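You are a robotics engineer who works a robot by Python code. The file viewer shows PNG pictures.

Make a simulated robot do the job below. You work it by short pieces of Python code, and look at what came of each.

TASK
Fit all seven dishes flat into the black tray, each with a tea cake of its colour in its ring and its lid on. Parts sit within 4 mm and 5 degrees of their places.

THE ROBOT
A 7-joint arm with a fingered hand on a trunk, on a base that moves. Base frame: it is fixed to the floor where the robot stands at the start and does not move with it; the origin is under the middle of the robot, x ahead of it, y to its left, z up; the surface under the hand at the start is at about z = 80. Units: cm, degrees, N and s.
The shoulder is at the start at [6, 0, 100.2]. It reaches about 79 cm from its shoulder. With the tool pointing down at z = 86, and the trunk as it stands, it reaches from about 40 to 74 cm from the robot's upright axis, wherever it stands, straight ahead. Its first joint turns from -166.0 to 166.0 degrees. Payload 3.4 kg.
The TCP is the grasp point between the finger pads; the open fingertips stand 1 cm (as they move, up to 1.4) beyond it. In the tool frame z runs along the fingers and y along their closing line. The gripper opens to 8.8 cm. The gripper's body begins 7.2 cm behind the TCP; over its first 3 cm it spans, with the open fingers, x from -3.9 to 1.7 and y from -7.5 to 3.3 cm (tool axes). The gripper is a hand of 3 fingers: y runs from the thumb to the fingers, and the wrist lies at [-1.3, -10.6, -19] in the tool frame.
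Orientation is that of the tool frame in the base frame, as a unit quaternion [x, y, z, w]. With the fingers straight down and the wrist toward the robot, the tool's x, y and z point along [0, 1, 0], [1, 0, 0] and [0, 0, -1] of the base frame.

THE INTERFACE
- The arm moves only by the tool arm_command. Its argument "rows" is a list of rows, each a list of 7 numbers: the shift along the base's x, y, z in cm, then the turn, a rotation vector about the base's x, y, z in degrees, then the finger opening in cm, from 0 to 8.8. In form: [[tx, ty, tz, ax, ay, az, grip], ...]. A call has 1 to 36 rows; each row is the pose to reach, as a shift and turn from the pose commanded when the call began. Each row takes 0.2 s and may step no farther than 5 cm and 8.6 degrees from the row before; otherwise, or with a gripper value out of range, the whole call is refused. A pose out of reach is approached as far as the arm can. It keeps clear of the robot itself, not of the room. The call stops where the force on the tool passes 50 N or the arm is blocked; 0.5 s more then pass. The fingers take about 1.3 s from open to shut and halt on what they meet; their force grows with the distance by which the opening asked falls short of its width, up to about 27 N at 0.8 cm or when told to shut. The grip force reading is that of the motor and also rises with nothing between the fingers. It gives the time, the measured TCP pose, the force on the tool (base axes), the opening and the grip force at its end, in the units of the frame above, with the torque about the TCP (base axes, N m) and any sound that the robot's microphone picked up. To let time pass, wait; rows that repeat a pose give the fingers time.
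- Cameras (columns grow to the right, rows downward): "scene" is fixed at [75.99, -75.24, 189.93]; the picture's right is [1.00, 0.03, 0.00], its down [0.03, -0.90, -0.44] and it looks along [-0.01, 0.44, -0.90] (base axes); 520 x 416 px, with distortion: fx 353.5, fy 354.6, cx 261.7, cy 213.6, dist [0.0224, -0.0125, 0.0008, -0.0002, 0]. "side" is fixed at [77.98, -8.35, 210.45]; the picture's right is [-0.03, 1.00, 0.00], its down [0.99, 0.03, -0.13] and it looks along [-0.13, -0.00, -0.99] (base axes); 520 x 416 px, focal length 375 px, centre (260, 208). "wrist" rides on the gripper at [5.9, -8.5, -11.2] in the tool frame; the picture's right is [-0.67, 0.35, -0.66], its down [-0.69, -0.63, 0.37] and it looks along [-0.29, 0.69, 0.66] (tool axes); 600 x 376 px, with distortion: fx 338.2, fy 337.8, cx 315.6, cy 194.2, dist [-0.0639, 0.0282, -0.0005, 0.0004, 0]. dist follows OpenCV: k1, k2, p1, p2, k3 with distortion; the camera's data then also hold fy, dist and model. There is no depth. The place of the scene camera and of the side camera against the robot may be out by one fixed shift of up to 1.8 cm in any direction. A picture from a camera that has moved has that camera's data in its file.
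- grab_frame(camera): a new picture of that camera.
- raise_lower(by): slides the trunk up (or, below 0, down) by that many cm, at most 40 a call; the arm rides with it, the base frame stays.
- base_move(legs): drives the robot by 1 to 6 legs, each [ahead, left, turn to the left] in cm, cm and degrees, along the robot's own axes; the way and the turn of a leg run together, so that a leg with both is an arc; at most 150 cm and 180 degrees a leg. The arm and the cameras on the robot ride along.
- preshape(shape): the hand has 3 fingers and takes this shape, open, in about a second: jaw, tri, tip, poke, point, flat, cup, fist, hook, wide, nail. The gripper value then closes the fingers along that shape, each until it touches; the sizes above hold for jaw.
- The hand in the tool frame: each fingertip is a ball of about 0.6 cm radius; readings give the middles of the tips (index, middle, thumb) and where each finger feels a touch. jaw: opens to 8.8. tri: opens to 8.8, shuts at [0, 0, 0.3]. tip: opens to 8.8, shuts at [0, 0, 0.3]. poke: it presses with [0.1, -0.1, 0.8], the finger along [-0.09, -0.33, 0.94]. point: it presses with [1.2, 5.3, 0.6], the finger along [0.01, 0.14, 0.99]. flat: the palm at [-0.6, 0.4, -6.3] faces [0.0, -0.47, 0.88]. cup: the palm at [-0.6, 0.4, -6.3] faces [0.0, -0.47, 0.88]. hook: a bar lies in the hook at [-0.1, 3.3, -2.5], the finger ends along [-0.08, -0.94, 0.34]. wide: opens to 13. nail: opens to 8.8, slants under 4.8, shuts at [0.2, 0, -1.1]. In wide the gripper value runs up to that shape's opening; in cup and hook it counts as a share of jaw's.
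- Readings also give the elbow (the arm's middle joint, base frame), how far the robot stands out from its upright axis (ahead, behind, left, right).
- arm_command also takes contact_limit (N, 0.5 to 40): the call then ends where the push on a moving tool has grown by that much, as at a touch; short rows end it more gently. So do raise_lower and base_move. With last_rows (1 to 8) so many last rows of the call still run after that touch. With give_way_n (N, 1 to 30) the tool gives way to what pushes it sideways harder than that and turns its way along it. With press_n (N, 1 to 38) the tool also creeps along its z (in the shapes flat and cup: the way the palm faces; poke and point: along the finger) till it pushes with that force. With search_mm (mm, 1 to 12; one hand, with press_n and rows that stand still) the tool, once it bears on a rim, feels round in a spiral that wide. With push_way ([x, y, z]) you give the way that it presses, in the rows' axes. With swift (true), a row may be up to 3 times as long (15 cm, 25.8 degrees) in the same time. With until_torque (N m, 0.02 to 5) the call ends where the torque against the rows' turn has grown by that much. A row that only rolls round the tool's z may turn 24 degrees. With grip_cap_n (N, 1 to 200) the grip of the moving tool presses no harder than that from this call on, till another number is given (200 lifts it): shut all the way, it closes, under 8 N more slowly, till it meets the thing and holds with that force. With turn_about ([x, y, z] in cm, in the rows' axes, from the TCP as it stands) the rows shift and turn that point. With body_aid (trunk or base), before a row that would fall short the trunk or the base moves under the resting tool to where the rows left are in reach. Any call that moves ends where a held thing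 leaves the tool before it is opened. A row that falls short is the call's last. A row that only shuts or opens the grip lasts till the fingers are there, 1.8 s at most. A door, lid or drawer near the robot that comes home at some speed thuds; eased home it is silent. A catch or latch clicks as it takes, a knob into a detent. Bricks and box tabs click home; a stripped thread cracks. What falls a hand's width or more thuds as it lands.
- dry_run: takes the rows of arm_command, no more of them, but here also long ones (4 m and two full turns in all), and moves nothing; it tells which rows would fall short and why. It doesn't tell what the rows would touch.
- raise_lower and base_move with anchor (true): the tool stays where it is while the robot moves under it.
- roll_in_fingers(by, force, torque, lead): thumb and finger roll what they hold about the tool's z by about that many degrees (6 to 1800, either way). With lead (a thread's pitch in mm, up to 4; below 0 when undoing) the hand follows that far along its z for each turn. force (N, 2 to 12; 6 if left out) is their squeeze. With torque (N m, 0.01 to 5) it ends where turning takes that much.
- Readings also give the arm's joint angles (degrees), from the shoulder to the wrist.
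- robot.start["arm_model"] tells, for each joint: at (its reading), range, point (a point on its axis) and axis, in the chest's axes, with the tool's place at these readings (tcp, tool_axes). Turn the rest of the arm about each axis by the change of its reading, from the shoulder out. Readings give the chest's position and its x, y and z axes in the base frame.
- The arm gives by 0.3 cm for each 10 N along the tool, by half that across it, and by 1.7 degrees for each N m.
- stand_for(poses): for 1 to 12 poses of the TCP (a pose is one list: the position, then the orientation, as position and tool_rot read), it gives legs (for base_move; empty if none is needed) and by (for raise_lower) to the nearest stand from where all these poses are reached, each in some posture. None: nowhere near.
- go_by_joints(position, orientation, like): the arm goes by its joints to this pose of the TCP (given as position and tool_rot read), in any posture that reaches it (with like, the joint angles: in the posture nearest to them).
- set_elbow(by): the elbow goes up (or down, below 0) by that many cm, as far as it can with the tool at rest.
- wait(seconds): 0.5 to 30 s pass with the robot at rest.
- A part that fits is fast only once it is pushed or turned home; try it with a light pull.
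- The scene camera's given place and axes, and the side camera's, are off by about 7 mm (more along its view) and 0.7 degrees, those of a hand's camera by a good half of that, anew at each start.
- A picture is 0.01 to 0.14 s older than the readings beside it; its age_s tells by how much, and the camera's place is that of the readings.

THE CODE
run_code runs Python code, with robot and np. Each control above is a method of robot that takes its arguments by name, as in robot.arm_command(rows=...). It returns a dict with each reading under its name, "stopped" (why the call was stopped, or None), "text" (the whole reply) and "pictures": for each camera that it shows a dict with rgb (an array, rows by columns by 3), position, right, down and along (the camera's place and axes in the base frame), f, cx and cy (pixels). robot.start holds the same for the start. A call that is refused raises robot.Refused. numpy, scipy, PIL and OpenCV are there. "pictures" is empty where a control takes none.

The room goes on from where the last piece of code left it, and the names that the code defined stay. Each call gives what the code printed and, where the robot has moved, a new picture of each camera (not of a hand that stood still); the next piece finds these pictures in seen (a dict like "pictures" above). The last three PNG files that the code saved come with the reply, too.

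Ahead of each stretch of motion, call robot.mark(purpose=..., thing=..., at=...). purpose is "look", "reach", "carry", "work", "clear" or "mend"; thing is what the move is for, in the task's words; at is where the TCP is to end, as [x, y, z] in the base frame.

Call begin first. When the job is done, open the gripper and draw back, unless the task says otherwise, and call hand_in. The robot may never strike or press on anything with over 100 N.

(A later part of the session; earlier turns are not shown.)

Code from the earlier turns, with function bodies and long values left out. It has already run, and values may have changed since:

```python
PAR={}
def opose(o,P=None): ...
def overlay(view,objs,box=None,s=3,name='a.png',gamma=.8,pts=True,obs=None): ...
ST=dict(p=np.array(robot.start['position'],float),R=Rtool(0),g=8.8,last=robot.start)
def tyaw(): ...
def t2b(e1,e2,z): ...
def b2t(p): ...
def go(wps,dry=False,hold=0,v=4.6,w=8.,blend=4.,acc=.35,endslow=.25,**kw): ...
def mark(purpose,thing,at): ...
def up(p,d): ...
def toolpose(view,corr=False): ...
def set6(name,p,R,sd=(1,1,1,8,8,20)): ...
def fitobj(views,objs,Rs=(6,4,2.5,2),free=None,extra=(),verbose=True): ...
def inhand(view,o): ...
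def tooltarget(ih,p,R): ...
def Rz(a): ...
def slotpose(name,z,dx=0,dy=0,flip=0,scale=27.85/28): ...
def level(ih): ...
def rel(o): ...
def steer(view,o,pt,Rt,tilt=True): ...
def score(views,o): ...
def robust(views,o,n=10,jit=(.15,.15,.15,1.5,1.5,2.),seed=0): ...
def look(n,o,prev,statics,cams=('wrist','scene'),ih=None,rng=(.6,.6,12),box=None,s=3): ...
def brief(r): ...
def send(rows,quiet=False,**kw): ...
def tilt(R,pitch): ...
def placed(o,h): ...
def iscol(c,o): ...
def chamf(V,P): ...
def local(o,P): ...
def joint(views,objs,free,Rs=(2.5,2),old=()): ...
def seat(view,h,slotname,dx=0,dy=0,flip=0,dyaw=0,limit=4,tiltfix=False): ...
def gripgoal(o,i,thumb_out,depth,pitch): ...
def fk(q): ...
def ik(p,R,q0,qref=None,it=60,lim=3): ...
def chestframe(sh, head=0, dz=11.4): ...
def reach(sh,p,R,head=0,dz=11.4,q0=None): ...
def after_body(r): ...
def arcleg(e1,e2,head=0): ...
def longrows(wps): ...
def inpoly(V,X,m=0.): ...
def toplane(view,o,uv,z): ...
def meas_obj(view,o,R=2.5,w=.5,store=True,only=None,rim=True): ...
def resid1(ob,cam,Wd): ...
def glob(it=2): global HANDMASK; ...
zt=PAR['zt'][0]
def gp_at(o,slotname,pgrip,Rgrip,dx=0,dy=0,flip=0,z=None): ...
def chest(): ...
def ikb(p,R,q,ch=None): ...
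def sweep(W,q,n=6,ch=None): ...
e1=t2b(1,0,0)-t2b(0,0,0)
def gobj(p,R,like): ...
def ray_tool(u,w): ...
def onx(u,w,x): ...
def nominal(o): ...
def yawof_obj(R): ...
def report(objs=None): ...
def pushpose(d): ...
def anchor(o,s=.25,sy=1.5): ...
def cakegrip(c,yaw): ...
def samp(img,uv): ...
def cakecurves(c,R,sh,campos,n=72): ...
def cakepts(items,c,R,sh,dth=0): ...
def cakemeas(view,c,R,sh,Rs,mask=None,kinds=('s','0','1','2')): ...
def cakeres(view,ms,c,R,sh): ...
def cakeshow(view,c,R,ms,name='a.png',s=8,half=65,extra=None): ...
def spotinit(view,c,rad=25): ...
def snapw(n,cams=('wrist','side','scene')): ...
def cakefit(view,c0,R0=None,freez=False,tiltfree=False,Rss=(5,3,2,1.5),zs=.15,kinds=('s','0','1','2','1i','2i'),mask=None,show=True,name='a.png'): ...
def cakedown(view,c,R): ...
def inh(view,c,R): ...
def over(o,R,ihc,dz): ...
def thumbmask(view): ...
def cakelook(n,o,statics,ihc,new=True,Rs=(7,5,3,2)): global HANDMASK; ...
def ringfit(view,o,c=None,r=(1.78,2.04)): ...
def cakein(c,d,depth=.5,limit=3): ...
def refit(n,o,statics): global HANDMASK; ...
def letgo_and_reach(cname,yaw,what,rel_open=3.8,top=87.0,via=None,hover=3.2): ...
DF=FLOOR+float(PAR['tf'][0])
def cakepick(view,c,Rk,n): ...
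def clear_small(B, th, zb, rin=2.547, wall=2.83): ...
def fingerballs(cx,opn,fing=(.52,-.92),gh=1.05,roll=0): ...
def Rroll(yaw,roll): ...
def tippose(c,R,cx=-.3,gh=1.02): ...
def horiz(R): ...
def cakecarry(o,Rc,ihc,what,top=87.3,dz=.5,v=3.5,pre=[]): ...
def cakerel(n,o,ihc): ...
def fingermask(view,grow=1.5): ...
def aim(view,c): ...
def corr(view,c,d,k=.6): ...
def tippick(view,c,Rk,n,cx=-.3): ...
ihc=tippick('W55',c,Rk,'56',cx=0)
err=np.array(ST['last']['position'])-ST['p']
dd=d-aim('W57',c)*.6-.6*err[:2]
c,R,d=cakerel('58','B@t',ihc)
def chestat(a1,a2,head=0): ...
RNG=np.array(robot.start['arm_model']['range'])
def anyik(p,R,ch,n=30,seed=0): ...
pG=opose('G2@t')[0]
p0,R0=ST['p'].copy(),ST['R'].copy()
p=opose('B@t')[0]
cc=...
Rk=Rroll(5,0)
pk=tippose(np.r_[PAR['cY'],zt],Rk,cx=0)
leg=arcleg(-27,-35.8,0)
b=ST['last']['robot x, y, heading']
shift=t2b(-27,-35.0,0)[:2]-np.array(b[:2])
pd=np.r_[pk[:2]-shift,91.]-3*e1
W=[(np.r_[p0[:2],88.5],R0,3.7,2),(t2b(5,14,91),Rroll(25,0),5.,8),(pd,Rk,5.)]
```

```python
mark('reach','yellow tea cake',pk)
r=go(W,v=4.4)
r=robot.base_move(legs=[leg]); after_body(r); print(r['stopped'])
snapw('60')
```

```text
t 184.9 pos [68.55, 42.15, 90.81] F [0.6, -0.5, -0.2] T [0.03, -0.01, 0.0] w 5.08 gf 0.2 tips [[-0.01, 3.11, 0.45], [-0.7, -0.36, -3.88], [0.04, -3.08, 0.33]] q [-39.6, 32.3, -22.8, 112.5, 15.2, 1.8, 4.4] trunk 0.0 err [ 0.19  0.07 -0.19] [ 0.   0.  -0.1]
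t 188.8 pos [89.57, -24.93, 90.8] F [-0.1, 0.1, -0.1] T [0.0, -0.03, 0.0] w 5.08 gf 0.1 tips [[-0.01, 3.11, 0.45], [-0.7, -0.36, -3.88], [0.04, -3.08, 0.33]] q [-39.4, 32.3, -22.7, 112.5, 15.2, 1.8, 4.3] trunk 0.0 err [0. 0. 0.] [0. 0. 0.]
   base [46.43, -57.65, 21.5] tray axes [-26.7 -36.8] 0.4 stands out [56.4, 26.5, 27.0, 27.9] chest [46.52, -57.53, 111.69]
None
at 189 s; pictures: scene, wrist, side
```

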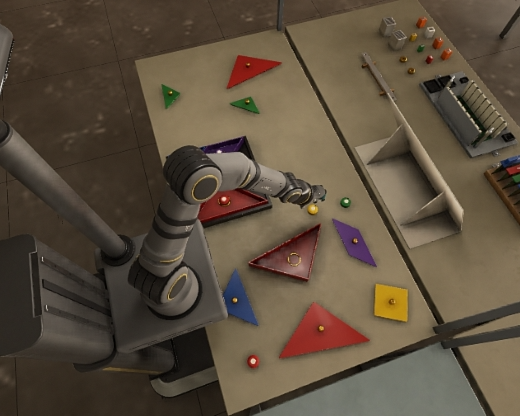

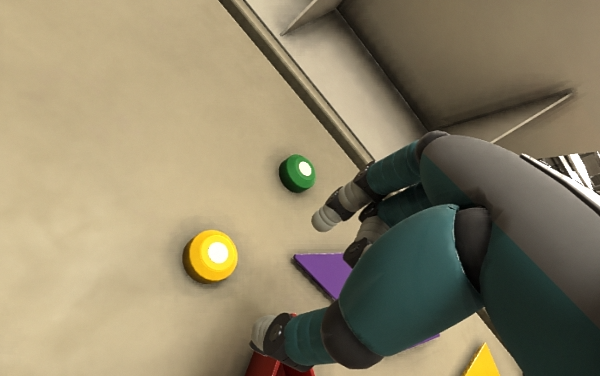

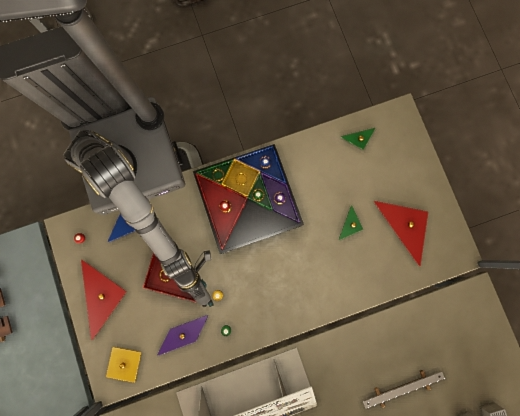

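```python
c,R=cakefit('W60',spotinit('W60',np.r_[PAR['cY'],zt]),mask=thumbmask('W60')); print(c[:2]-PAR['cY'])
cg,_=cakefit('W60',spotinit('W60',np.r_[PAR['cG2'],zt]),mask=thumbmask('W60'),name='b.png'); print(cg[:2]-PAR['cG2'])
def tippick(view,c,Rk,n,cx=-.3,via=False,gh=.98):
    tp,_=toolpose(view,True); ct=c.copy(); ct[:2]-=aim(view,c); err=np.array(ST['last']['position'])-ST['p']
    pk=ST['p']+tippose(ct,Rk,cx=cx,gh=gh)-tp+.6*err
    if via: r=go([(up(pk,3.),Rk,5.,2.),(pk,Rk,5.0)],v=2.5,contact_limit=5)
    else: r=go([(pk,Rk,5.0)],v=1.8,contact_limit=5)
    assert not r['stopped']
    r=send([[0,0,0,0,0,0,2.0]]*2,grip_cap_n=6)
    snapw(n,('wrist',)); w='W'+n
    # height of the tool: mean of reading, command and camera data
    zc=toolpose(w)[0][2]; zm=(zc+r['position'][2]+ST['p'][2])/3; c=c.copy(); c[2]=zt+(zc-zm); print('z cam %.2f read %.2f cmd %.2f'%(zc,r['position'][2],ST['p'][2]))
    c2,R2_=cakefit(w,spotinit(w,c,14),freez=False,tiltfree=True,mask=thumbmask(w),name='c.png')
    return inh(w,c2,R2_)
Rk=Rroll(5,0); Rc=Rroll(45,0)
ihc=tippick('W60',c,Rk,'61',cx=0,via=True)
r=cakecarry('Y@t',Rc,ihc,'yellow tea cake',v=3.8)
snapw('62',('wrist',)); refit('62','Y@t',['B@t','G1@t','G2@t','P@t','T']); c,R,d=cakerel('62','Y@t',ihc); print(d-aim('W62',c))
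overlay('W62',['P@t','B@t','Y@t','G2@t','G1@t','T'],None,2,'b.png',.7)
```

```text
cake [ 91.34 -22.67  80.08] lean [-0.  0.] n 212 med 0.19 in tool [ 1.41  2.66 10.58]
[-0.05688277 -0.14718003]
cake [102.73 -19.34  80.08] lean [-0. -0.] n 189 med 0.28 in tool [-0.58 14.37 10.58]
[-0.02057201 -0.15436391]
t 193.2 pos [91.23, -22.67, 81.57] F [-0.3, 0.2, -0.1] T [0.01, 0.03, -0.02] w 5.08 gf 0.1 tips [[-0.01, 3.11, 0.45], [-0.7, -0.36, -3.88], [0.04, -3.08, 0.33]] q [-33.5, 51.1, -15.5, 100.7, 16.4, -5.7, 6.1] trunk 0.0 err [-0.04 -0.18  0.07] [ 0.   0.  -0.1]
t 194.6 pos [91.21, -22.69, 81.55] F [0.03, 0.01, 0.19] T [0.01, 0.01, 0.04] w 2.77 gf 6.1 tips [[0.01, 1.89, 0.41], [-0.72, -0.27, -4.42], [0.09, -2.12, 0.27]] q [-33.5, 51.1, -15.4, 100.7, 16.4, -5.7, 6.1] trunk 0.0 err [-0.06 -0.2   0.05] [ 0.   0.  -0.1]
    None {'touch': [[0.03, 1.61, 0.44], None, [0.03, -1.8, 0.31]]}
z cam 81.48 read 81.55 cmd 81.50
cake [ 91.17 -22.69  80.04] lean [ 1.3 -0.6] n 153 med 0.25 in tool [0.06 0.   1.43]
every row is in reach
t 199.0 pos [51.81, -16.34, 84.37] F [0.08, 0.24, -0.22] T [-0.02, 0.0, 0.0] w 2.73 gf 6.6 tips [[0.01, 1.89, 0.41], [-0.68, -0.23, -4.86], [0.0, -2.21, 0.27]] q [-94.2, 33.4, -18.9, 131.2, 37.9, -17.3, -3.0] trunk 0.0 err [0.09 0.01 0.15] [-0.1  0.1 -0.1]
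    None {'touch': [[0.02, 1.59, 0.37], None, [0.11, -1.78, 0.26]]}
n 434 median|r| 0.091 rms 0.157
Y@t off [-0.19 -0.  ] |0.19| yaw -0.1
B@t off [-0.15 -0.02] |0.15| yaw -0.1
G1@t off [ 0.15 -0.33] |0.36| yaw 0.1
G2@t off [ 0.06 -0.02] |0.06| yaw 0.5
P@t off [-0.01 -0.08] |0.08| yaw 0.1
v [ 0.07  0.03  0.    0.12  0.01 -0.01]
cake [ 51.78 -16.44  82.85] lean [0.2 0.6] n 139 med 0.26 in tool [0.03 0.01 1.43]
cake - ring: base [ 0.28 -0.14] tool xy [-0.31 -0.01] above ring top 0.56
[ 0.17445616 -0.19465276]
at 199 s; pictures: scene, wrist, side, c.png, a.png, b.png
```

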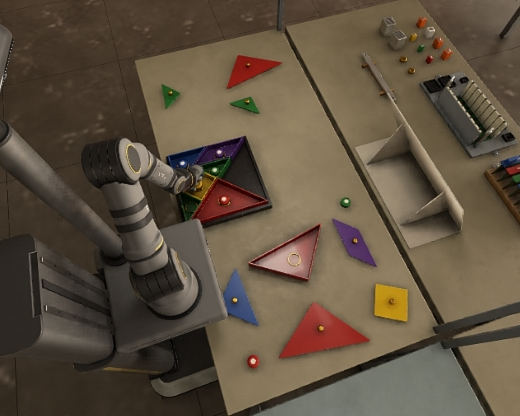

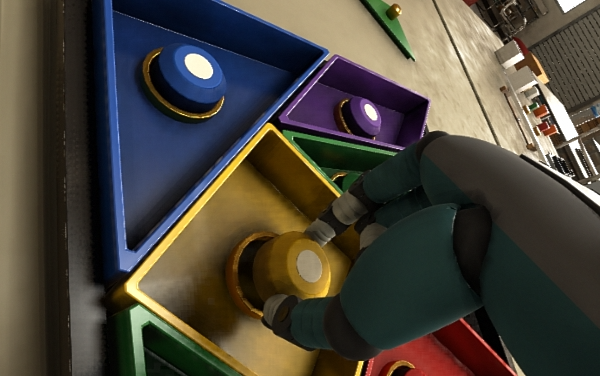

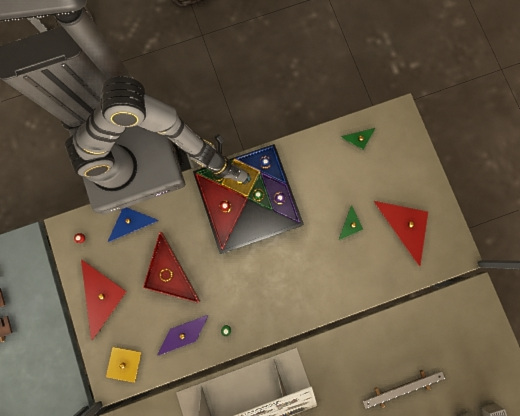

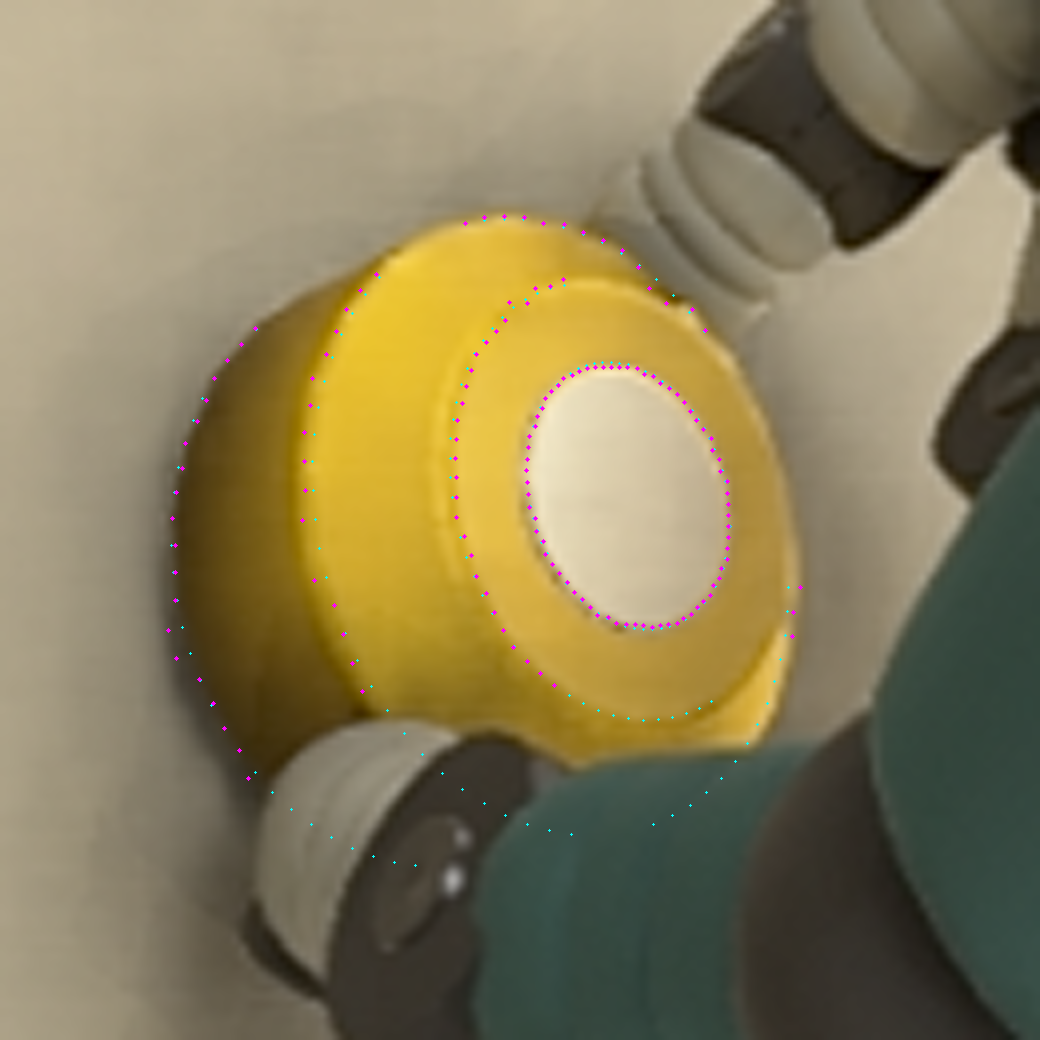

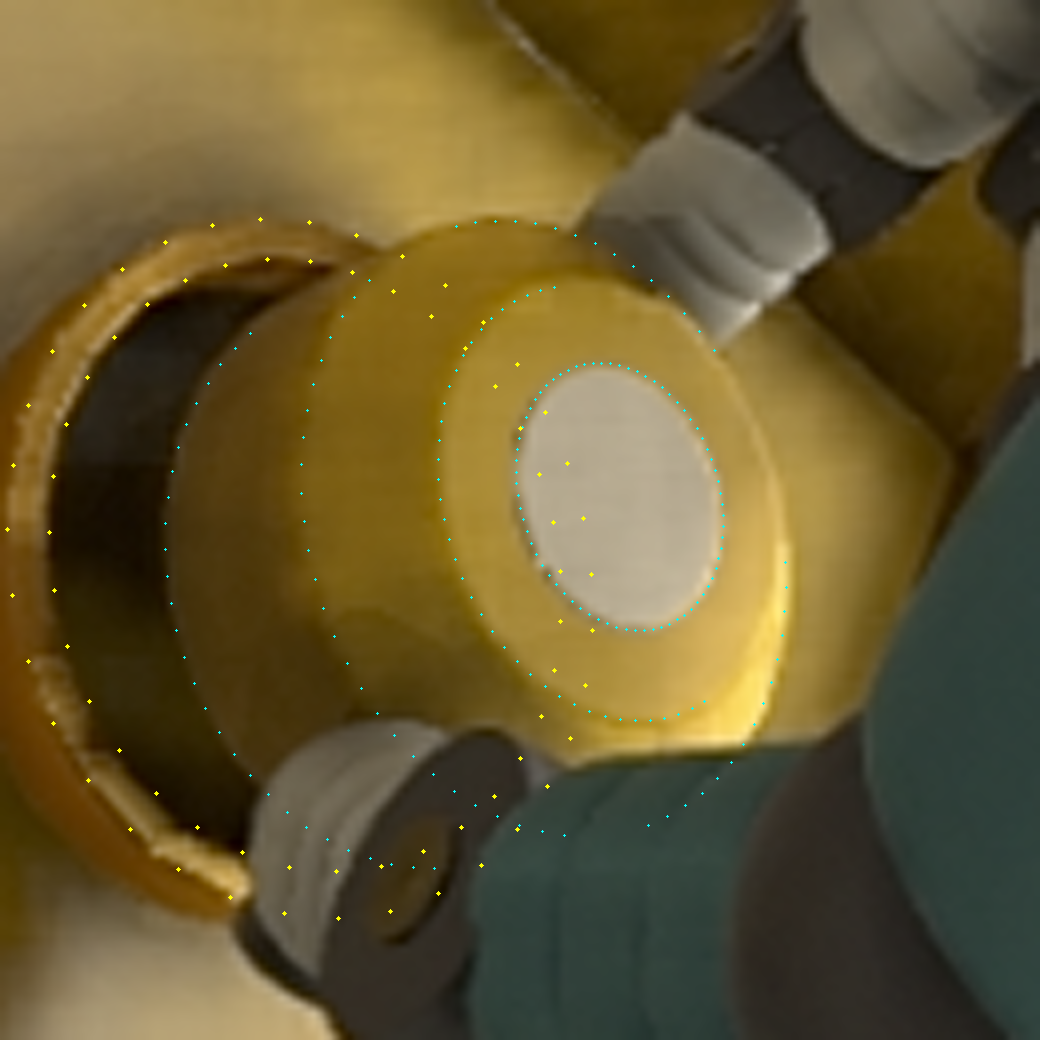

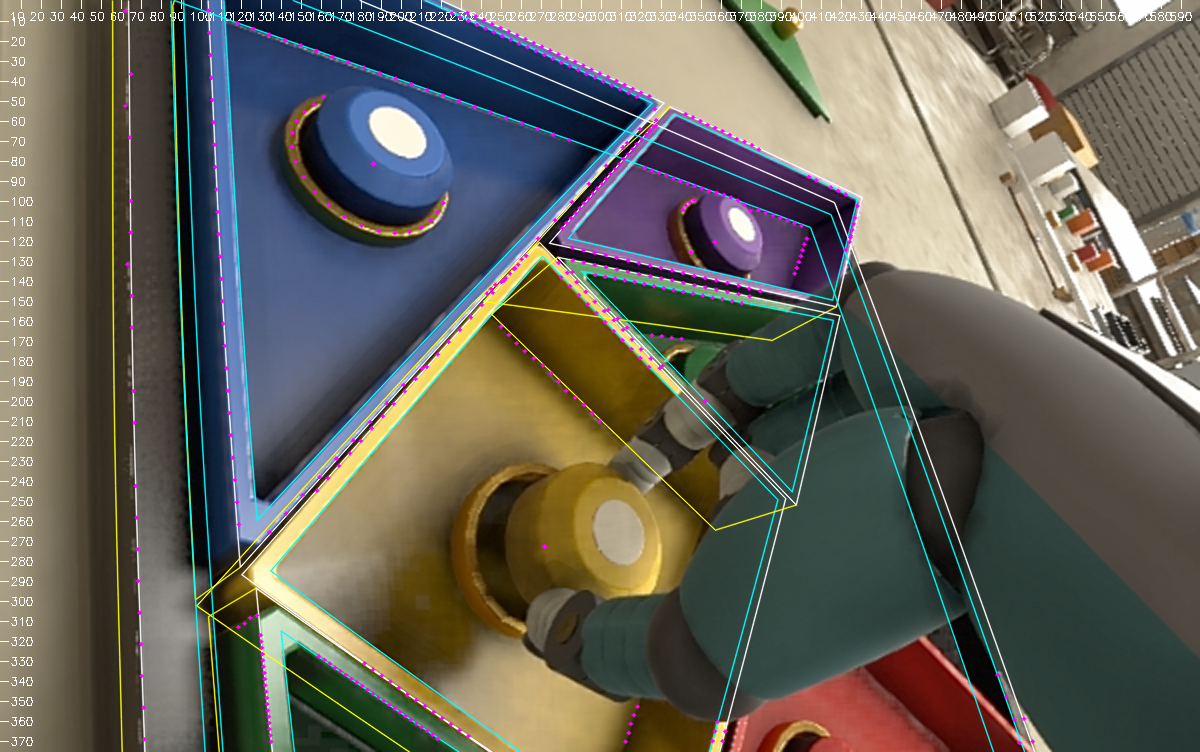

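```python
dd=corr('W62',c,d); print(dd)
r=cakein(c,dd,depth=.45)
snapw('63',('wrist',)); refit('63','Y@t',['B@t','G1@t','G2@t','P@t','T']); c,R,d=cakerel('63','Y@t',ihc); print(d-aim('W63',c))
```

```text
[ 0.11805616 -0.20005276]
t 200.7 pos [51.63, -16.11, 83.34] F [0.5, -0.7, -0.8] T [0.01, 0.0, 0.01] w 2.73 gf 6.2 tips [[0.01, 1.89, 0.41], [-0.68, -0.23, -4.86], [0.0, -2.21, 0.27]] q [-93.0, 35.7, -17.3, 129.9, 37.2, -18.4, -1.7] trunk 0.0 err [0.03 0.04 0.12] [-0.1  0.1 -0.2]
    None {'touch': [[-0.09, 1.59, 0.37], None, [0.09, -1.81, 0.27]]}
n 431 median|r| 0.09 rms 0.161
Y@t off [-0.2 -0. ] |0.20| yaw -0.2
B@t off [-0.17 -0.01] |0.17| yaw -0.1
G1@t off [ 0.18 -0.31] |0.36| yaw 0.2
G2@t off [ 0.04 -0.01] |0.04| yaw 0.4
P@t off [-0.01 -0.09] |0.09| yaw -0.1
v [ 0.    0.02  0.    0.07 -0.07  0.04]
cake [ 51.6  -16.17  81.85] lean [0.5 0.5] n 138 med 0.27 in tool [ 0.05 -0.01  1.43]
cake - ring: base [0.11 0.13] tool xy [-0.05  0.17] above ring top -0.44
[0.00733801 0.07550206]
at 201 s; pictures: scene, wrist, side, a.png
```

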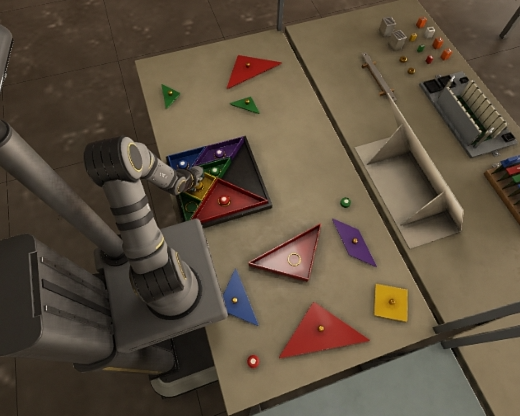

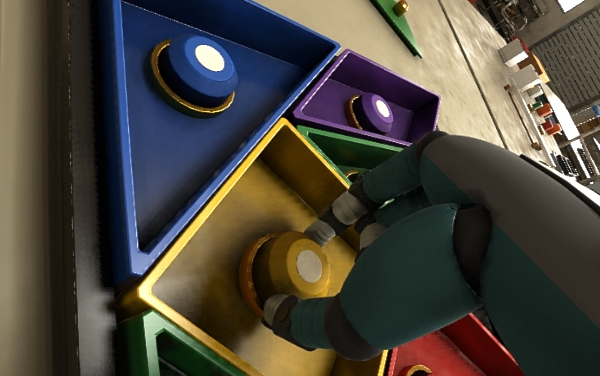

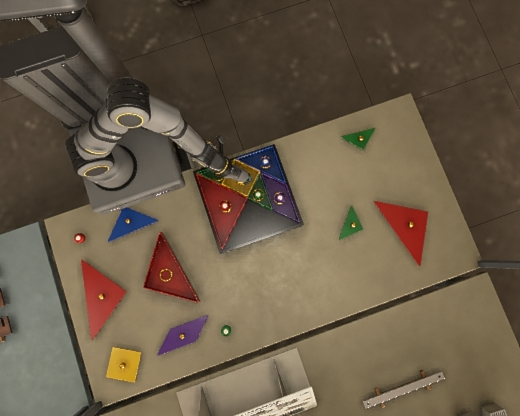

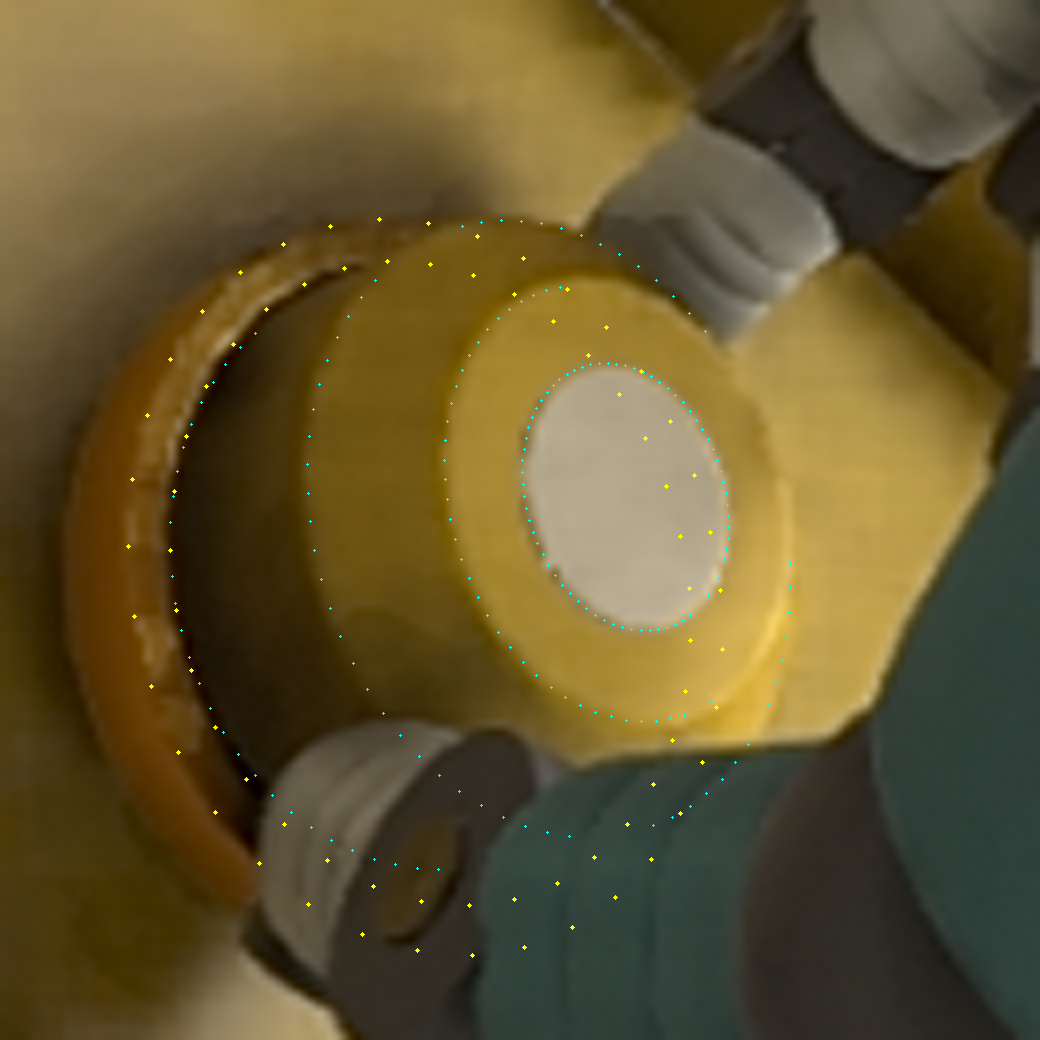

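```python
p0,R0=ST['p'].copy(),ST['R'].copy(); PAR['cG2'][:]=cg[:2]-[.05,0]
Rc=Rroll(-93,-18); pin=tippose(np.r_[opose('G2@t')[0][:2],DF],Rc,cx=.3)
for yaw in (-25,-10,5):
    Rk=Rroll(yaw,-18); pk=tippose(np.r_[PAR['cG2'],zt],Rk,cx=.3)
    W=[(np.r_[p0[:2],87.2],R0,3.7,1.5),(np.r_[pk[:2],87.0]-3*e1,Rk,5.0,2.0),(up(pk,3.3),Rk,5.0)]
    t=robot.dry_run(rows=longrows([w[:3] for w in W]+[(pk,Rk,5.),(up(pk,6),Rk,5.),(up(pin,5),Rc,5.),(pin,Rc,5.)]))['text']; print(yaw,t.split('\n')[0])
```

```text
-25 every row is in reach
-10 every row is in reach
5 every row is in reach
at 201 s; pictures: scene, wrist, side
```

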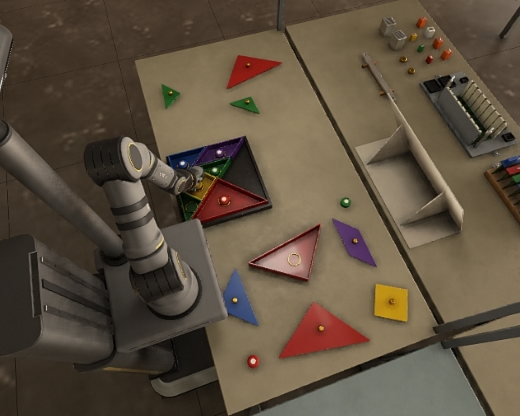

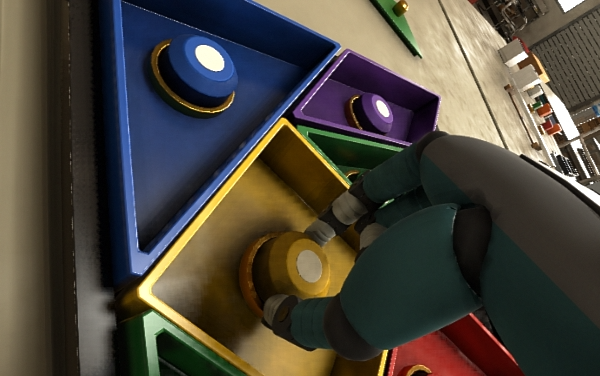

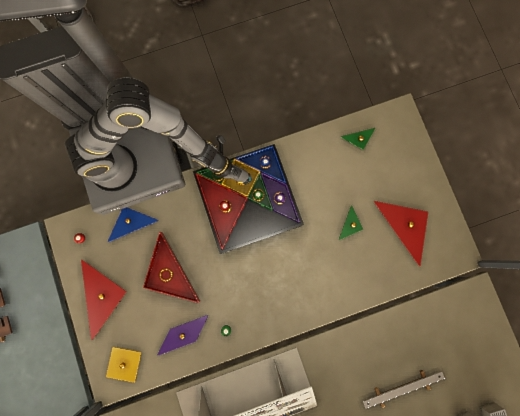

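```python
Rk=Rroll(-20,-18); pk=tippose(np.r_[PAR['cG2'],zt],Rk,cx=.3)
W=[(np.r_[p0[:2],87.2],R0,3.7,1.5),(np.r_[pk[:2],87.0]-3*e1,Rk,5.0,2.0),(up(pk,3.3),Rk,5.0)]
mark('clear','yellow tea cake',up(p0,4))
r=send([[0,0,0,0,0,0,3.7]])
snapw('64',('wrist',)); PAR['v_W64'][:]=PAR['v_W63']; p=opose('Y@t')[0]
cc,RR=cakefit('W64',spotinit('W64',np.r_[p[:2],DF],10),mask=thumbmask('W64'),kinds=('s','1i','2i','1','2'),name='c.png',tiltfree=True); print('seated offset',(cc[:2]-p[:2]-aim('W64',cc)).round(2))
mark('reach','second green tea cake',pk)
r=go(W,v=4.4,hold=1)
snapw('65',('wrist','side')); c,R=cakefit('W65',spotinit('W65',np.r_[PAR['cG2'],zt]),mask=thumbmask('W65')); print(c[:2]-PAR['cG2'])
```

```text
t 202.2 pos [51.62, -16.12, 83.36] F [-0.09, -0.27, 0.01] T [0.0, -0.01, -0.02] w 3.66 gf 0.1 tips [[-0.04, 2.42, 0.38], [-0.7, -0.29, -4.06], [0.04, -2.6, 0.35]] q [-93.0, 35.7, -17.3, 129.9, 37.2, -18.4, -1.7] trunk 0.0 err [0.02 0.03 0.14] [-0.1  0.1 -0.1]
cake [ 51.64 -16.15  81.62] lean [-0.7 -0.6] n 163 med 0.28 in tool [0.01 0.05 1.67]
seated offset [0.05 0.1 ]
t 206.1 pos [102.82, -19.79, 84.71] F [-0.1, -0.1, -1.2] T [0.01, 0.01, -0.01] w 5.0 gf 0.1 tips [[-0.01, 3.04, 0.41], [-0.7, -0.29, -4.06], [-0.02, -3.1, 0.28]] q [-25.0, 62.3, -17.7, 72.9, 22.1, 7.5, 27.7] trunk 0.0 err [ 0.13 -0.06  0.03] [-0.   0.1  0. ]
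cake [102.68 -19.31  80.08] lean [0. 0.] n 194 med 0.2 in tool [-0.89 -0.13  4.49]
[-0.00034118  0.02826054]
at 206 s; pictures: scene, wrist, side, c.png, a.png
```

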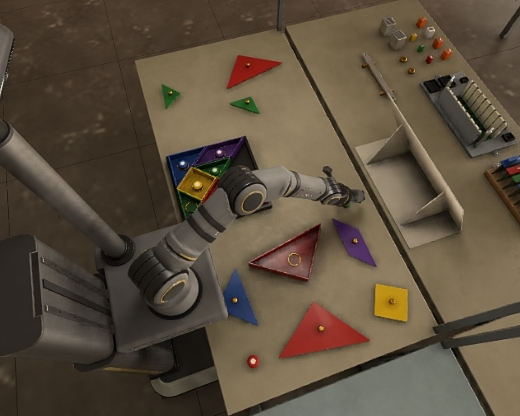

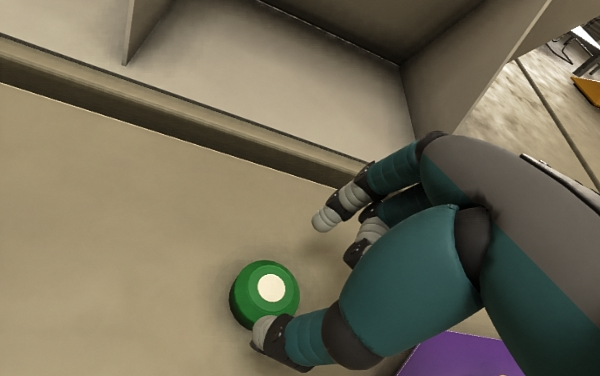

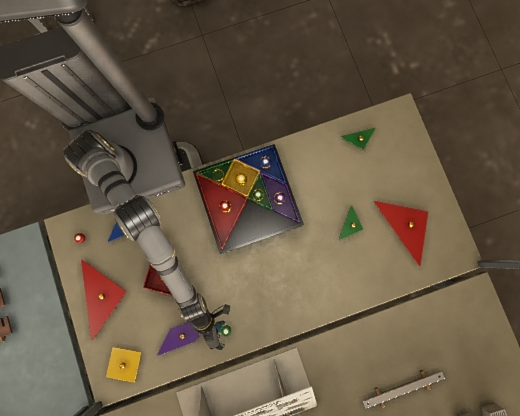

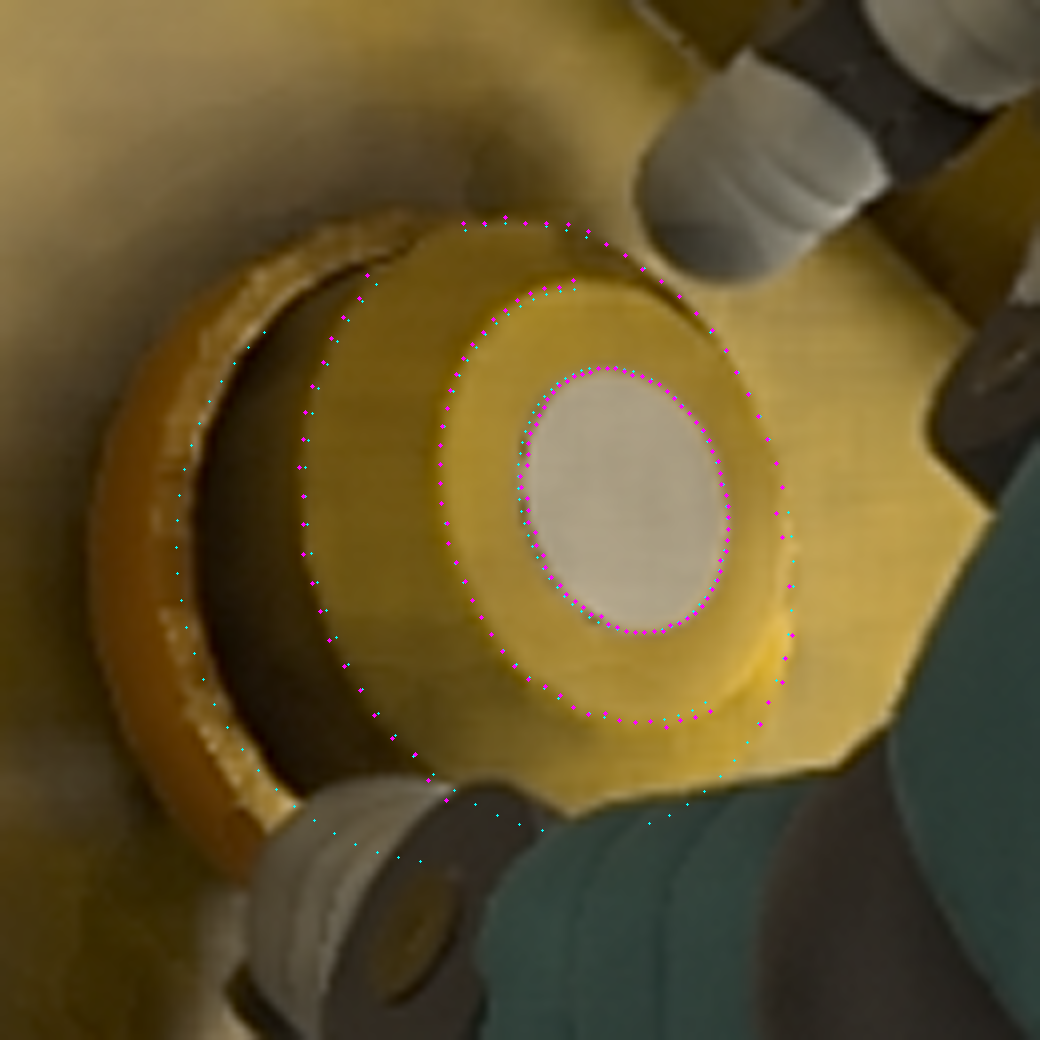

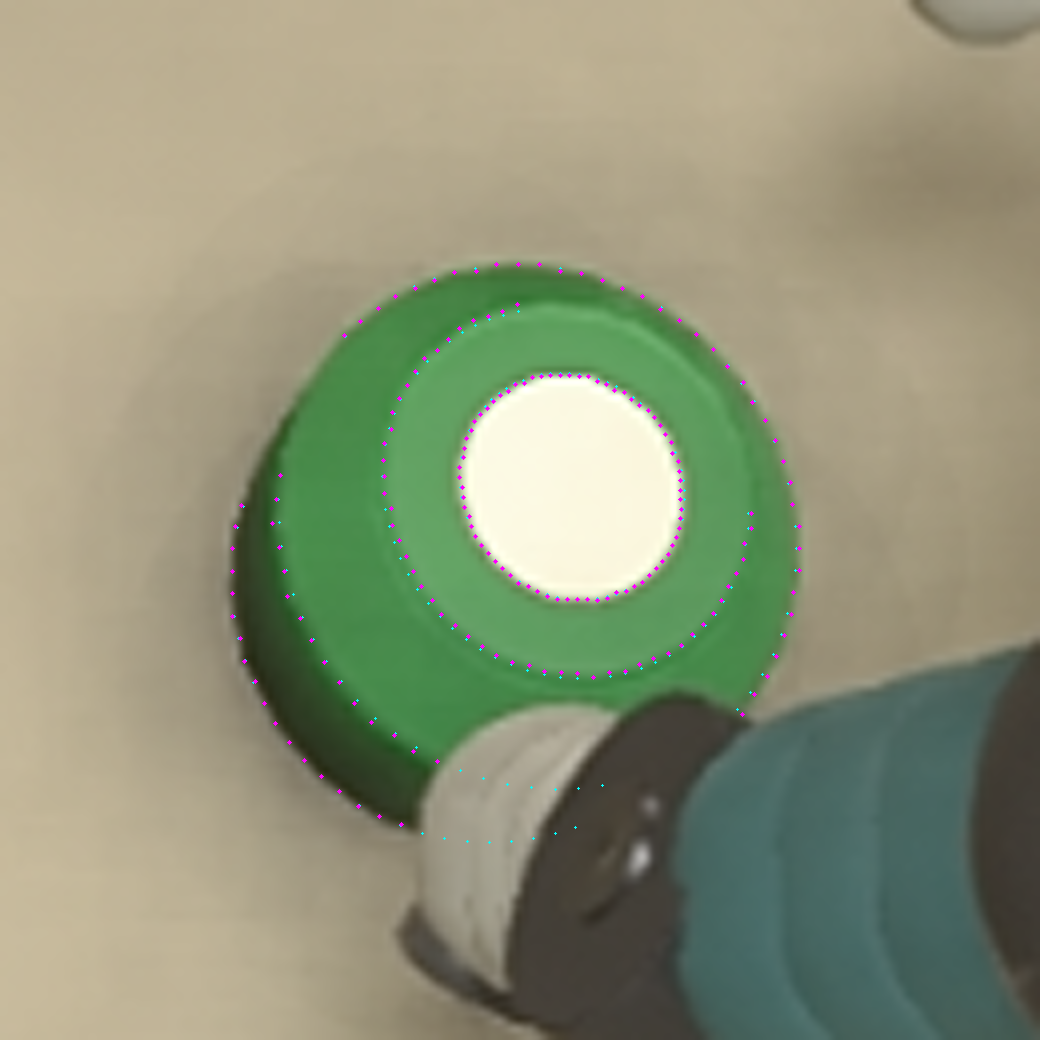

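```python
ihc=tippick('W65',c,Rk,'66',cx=.3,gh=1.0)
AIM=np.array([-.02,.1])
r=cakecarry('G2@t',Rc,ihc,'second green tea cake',v=3.6,top=87.5)
snapw('67',('wrist',)); refit('67','G2@t',['Y@t','R1@t','T']); c,R,d=cakerel('67','G2@t',ihc); print(d-aim('W67',c))
overlay('W67',['R1@t','Y@t','G2@t','T'],None,2,'b.png',.7)
```

```text
t 208.6 pos [102.63, -19.68, 81.53] F [-0.2, 0.2, 0.0] T [0.02, -0.04, 0.01] w 5.0 gf 0.1 tips [[-0.01, 3.04, 0.41], [-0.7, -0.29, -4.06], [-0.02, -3.1, 0.28]] q [-24.6, 66.9, -16.8, 70.9, 22.4, 4.7, 28.0] trunk 0.0 err [ 0.08 -0.07  0.09] [-0.   0.1  0. ]
t 210.0 pos [102.64, -19.67, 81.54] F [0.17, -0.01, 0.04] T [0.0, -0.03, 0.02] w 2.77 gf 6.2 tips [[-0.05, 1.9, 0.28], [-0.71, -0.35, -4.53], [0.04, -2.22, 0.31]] q [-24.6, 66.9, -16.8, 70.9, 22.5, 4.7, 28.0] trunk 0.0 err [ 0.09 -0.06  0.1 ] [-0.   0.1  0. ]
    None {'touch': [[0.15, 1.63, 0.41], None, [0.18, -1.7, 0.26]]}
z cam 81.43 read 81.54 cmd 81.44
cake [102.54 -19.26  80.04] lean [-0.   0.8] n 181 med 0.24 in tool [-0.01 -0.01  1.46]
would fall short: row 2, 3, 4 (row 2: the arm would meet the robot's body; short by 5.7 cm and 8.0 degrees; another posture of the arm reaches the last pose; with body_aid the robot looks for a place from which the rows are in reach)
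Traceback (most recent call last):
  File "code110", line 4, in <module>
    r=cakecarry('G2@t',Rc,ihc,'second green tea cake',v=3.6,top=87.5)
  File "code97", line 5, in cakecarry
    t=robot.dry_run(rows=longrows([w[:3] for w in W]+[(up(ph,-1),Rc,2.)]))['text']; print(t.split('\n')[0]); assert 'every row' in t
                                                                                                                    ^^^^^^^^^^^^^^^^
AssertionError
at 210 s; pictures: scene, wrist, side, c.png
```

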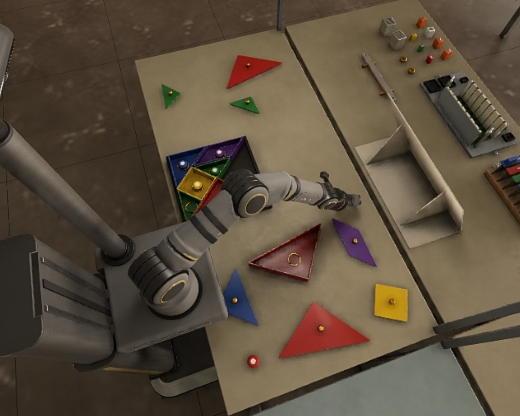

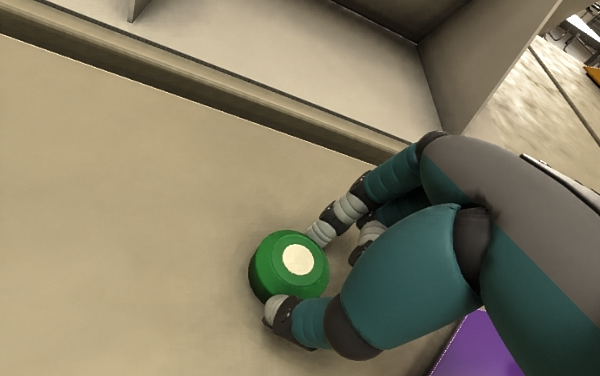

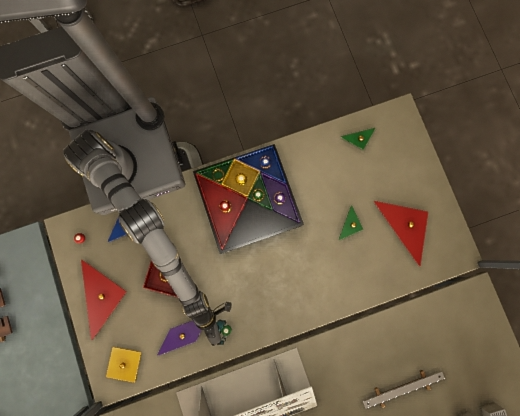

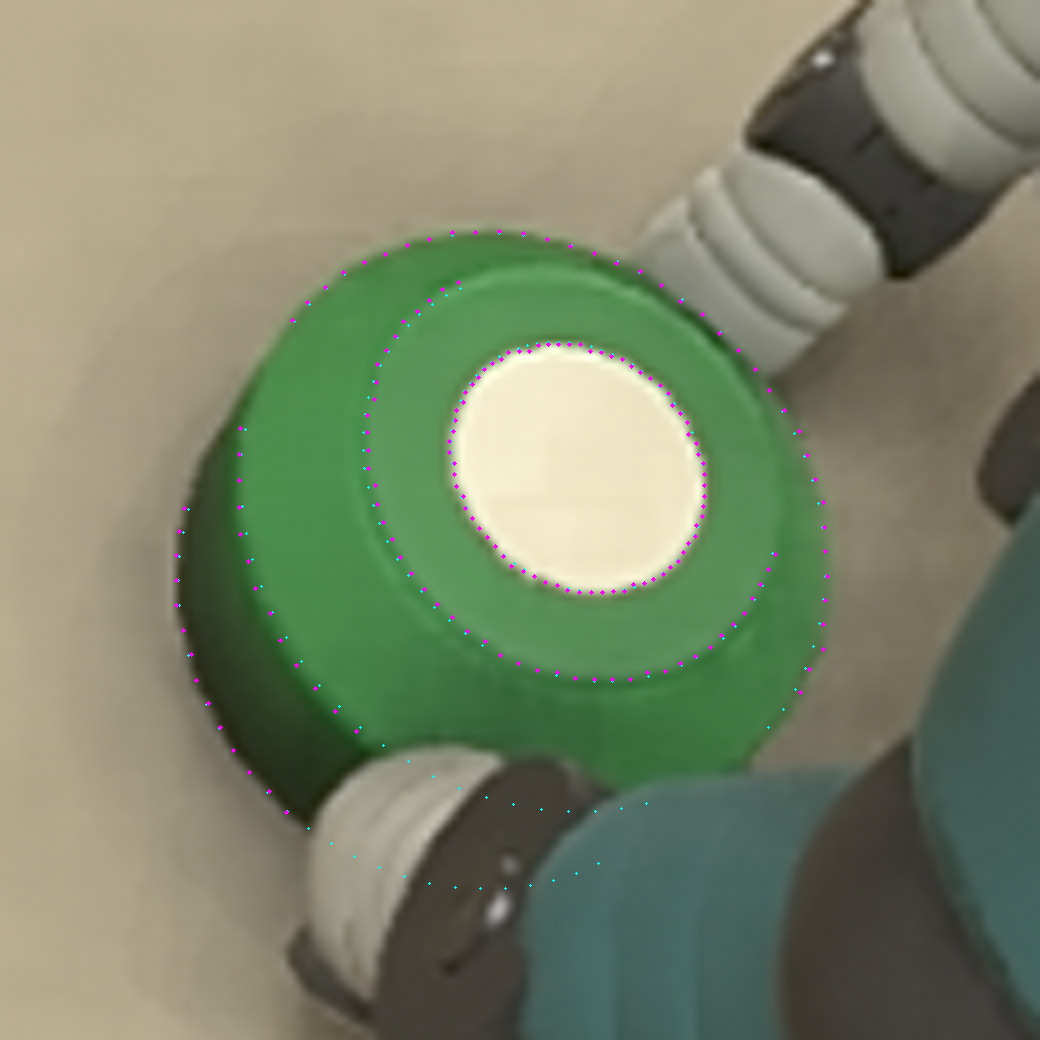

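```python
ph=over('G2@t',Rc,ihc,.5); ph[:2]+=horiz(Rc)@AIM; p0,R0=ST['p'].copy(),ST['R'].copy(); top=87.5
def tryW(W):
    rows=go(W,dry=True,v=3.6)
cands={
 'straight':[],
 'turn early':[(t2b(15,-12,top),Rroll(-93,-18),2.,8)],
 'turn late':[(t2b(5,-7,top),Rroll(-30,-18),2.,8)],
 'left':[(t2b(5,2,top),Rroll(-70,-18),2.,8)],
 'left late':[(t2b(0,3,top),Rroll(-30,-18),2.,8)],
 'high':[(t2b(12,-10,95),Rroll(-60,-18),2.,8)]}
for k,pre in cands.items():
    W=[(np.r_[p0[:2],top],R0,2.0,3)]+pre+[(np.r_[ph[:2],top],Rc,2.0,1.2),(ph,Rc,2.0),(up(ph,-1),Rc,2.)]
    print(k,'::',robot.dry_run(rows=longrows([w[:3] for w in W]))['text'].split('\n')[0][:150]); tryW(W)
```

```text
straight :: would fall short: row 2, 3, 4 (row 2: the arm would meet the robot's body; short by 5.7 cm and 8.0 degrees; another posture of the arm reaches the las
20 would fall short: row 16, 17, 18, 19, 20 (row 16: the arm would meet the robot's body; short by 1.9 cm and 3.0 degrees; another posture of the arm reaches the last pose; with body_aid the robot looks for a place from which the rows are in reach)
turn early :: would fall short: row 3, 4, 5 (row 3: the arm would meet the robot's body; short by 5.7 cm and 0.0 degrees; another posture of the arm reaches the las
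22 would fall short: row 18, 19, 20, 21, 22 (row 18: the arm would meet the robot's body; short by 2.1 cm and 0.0 degrees; another posture of the arm reaches the last pose; with body_aid the robot looks for a place from which the rows are in reach)
turn late :: every row is in reach
23 every row is in reach
left :: would fall short: row 3, 4, 5 (row 3: the arm would meet the robot's body; short by 4.9 cm and 6.0 degrees; another posture of the arm reaches the las
22 would fall short: row 18, 19, 20, 21, 22 (row 18: the arm would meet the robot's body; short by 0.8 cm and 1.0 degrees; another posture of the arm reaches the last pose; with body_aid the robot looks for a place from which the rows are in reach)
left late :: would fall short: row 3, 4, 5 (row 3: the arm would meet the robot's body; short by 4.5 cm and 19.0 degrees; another posture of the arm reaches the la
25 would fall short: row 21, 22, 23, 24, 25 (row 21: the arm would meet the robot's body; short by 1.7 cm and 7.0 degrees; another posture of the arm reaches the last pose; with body_aid the robot looks for a place from which the rows are in reach)
high :: would fall short: row 3, 4, 5 (row 3: the arm would meet the robot's body; short by 5.6 cm and 8.0 degrees; another posture of the arm reaches the las
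21 would fall short: row 17, 18, 19, 20, 21 (row 17: the arm would meet the robot's body; short by 2.3 cm and 3.0 degrees; another posture of the arm reaches the last pose; with body_aid the robot looks for a place from which the rows are in reach)
at 210 s; pictures: scene, wrist, side
```

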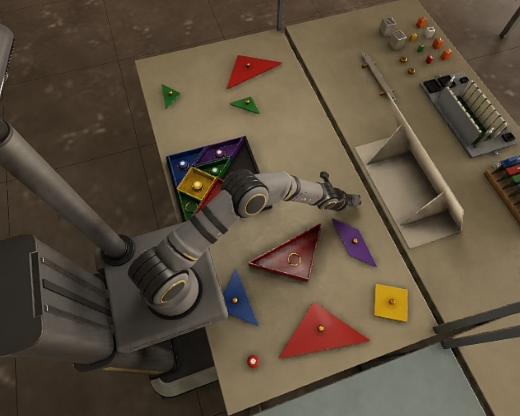

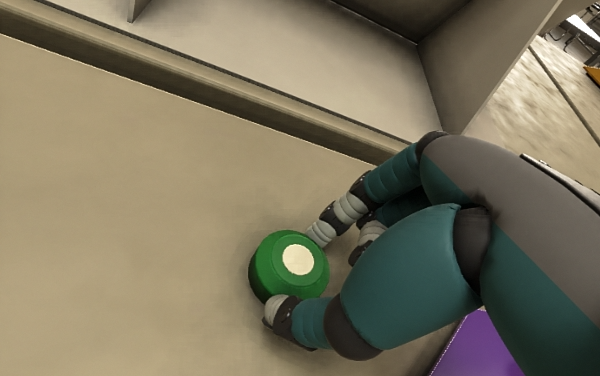

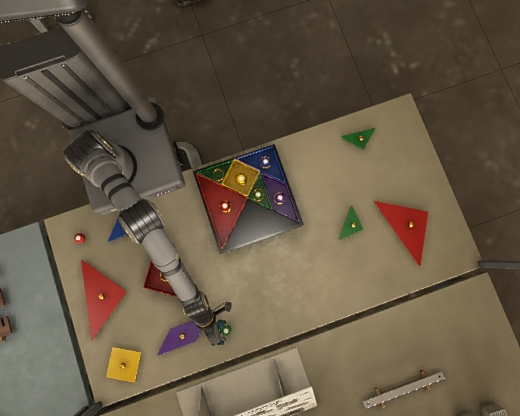

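```python
res={}
for k,(a,b,y) in enumerate([(5,-7,-20),(5,-7,-30),(5,-7,-40),(10,-11,-25),(2,-9,-30),(0,-9,-40),(5,-10,-30)]):
    pre=[(t2b(a,b,top),Rroll(y,-18),2.,8)]
    W=[(np.r_[p0[:2],top],R0,2.0,3)]+pre+[(np.r_[ph[:2],top],Rc,2.0,1.2),(ph,Rc,2.0),(up(ph,-1),Rc,2.)]
    print((a,b,y),end=' '); tryW(W)
```

```text
(5, -7, -20) 24 every row is in reach
(5, -7, -30) 23 every row is in reach
(5, -7, -40) 22 would fall short: row 18, 19, 20, 21, 22 (row 18: the arm would meet the robot's body; short by 1.7 cm and 6.0 degrees; another posture of the arm reaches the last pose; with body_aid the robot looks for a place from which the rows are in reach)
(10, -11, -25) 22 every row is in reach
(2, -9, -30) 24 every row is in reach
(0, -9, -40) 23 every row is in reach
(5, -10, -30) 23 every row is in reach
at 210 s; pictures: scene, wrist, side
```

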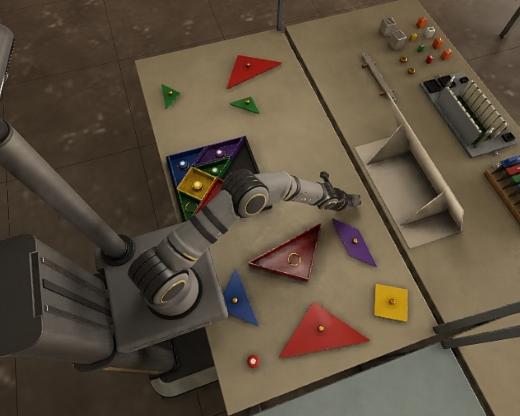

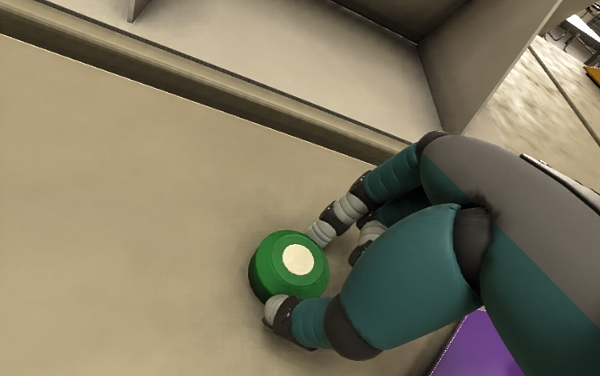

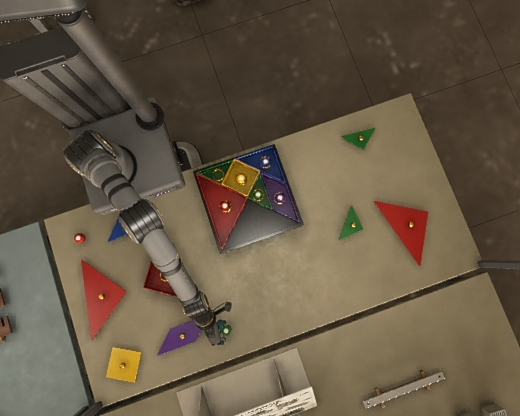

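```python
r=cakecarry('G2@t',Rc,ihc,'second green tea cake',v=3.6,top=87.5,pre=[(t2b(4,-9,top),Rroll(-25,-18),2.,8)])
snapw('67',('wrist',)); refit('67','G2@t',['Y@t','R1@t','T']); c,R,d=cakerel('67','G2@t',ihc); print(d-aim('W67',c))
overlay('W67',['R1@t','Y@t','G2@t','T'],None,2,'b.png',.7)
```

```text
every row is in reach
t 216.9 pos [50.08, -24.23, 84.17] F [0.07, 0.02, -0.19] T [0.01, 0.04, -0.04] w 2.76 gf 6.0 tips [[-0.05, 1.9, 0.28], [-0.68, -0.19, -4.84], [0.0, -2.13, 0.36]] q [-68.5, 50.3, 20.6, 100.7, 149.4, -74.9, 27.0] trunk 0.0 err [ 0.07  0.22 -0.02] [-0.1 -0.1 -0. ]
    None {'touch': [[0.09, 1.47, 0.26], None, [0.05, -1.76, 0.27]]}
n 310 median|r| 0.048 rms 0.093
G2@t off [ 0.05 -0.07] |0.08| yaw 0.1
Y@t off [-0.16  0.04] |0.16| yaw 0.1
R1@t off [0.08 0.03] |0.08| yaw 0.2
v [-0.11 -0.02 -0.04 -0.03  0.07 -0.04]
cake [ 50.59 -24.18  82.74] lean [2.1 1.7] n 170 med 0.26 in tool [0.12 0.02 1.51]
cake - ring: base [0.15 0.06] tool xy [ 0.16 -0.01] above ring top 0.45
[0.14111726 0.14922644]
at 217 s; pictures: scene, wrist, side, a.png, b.png
```

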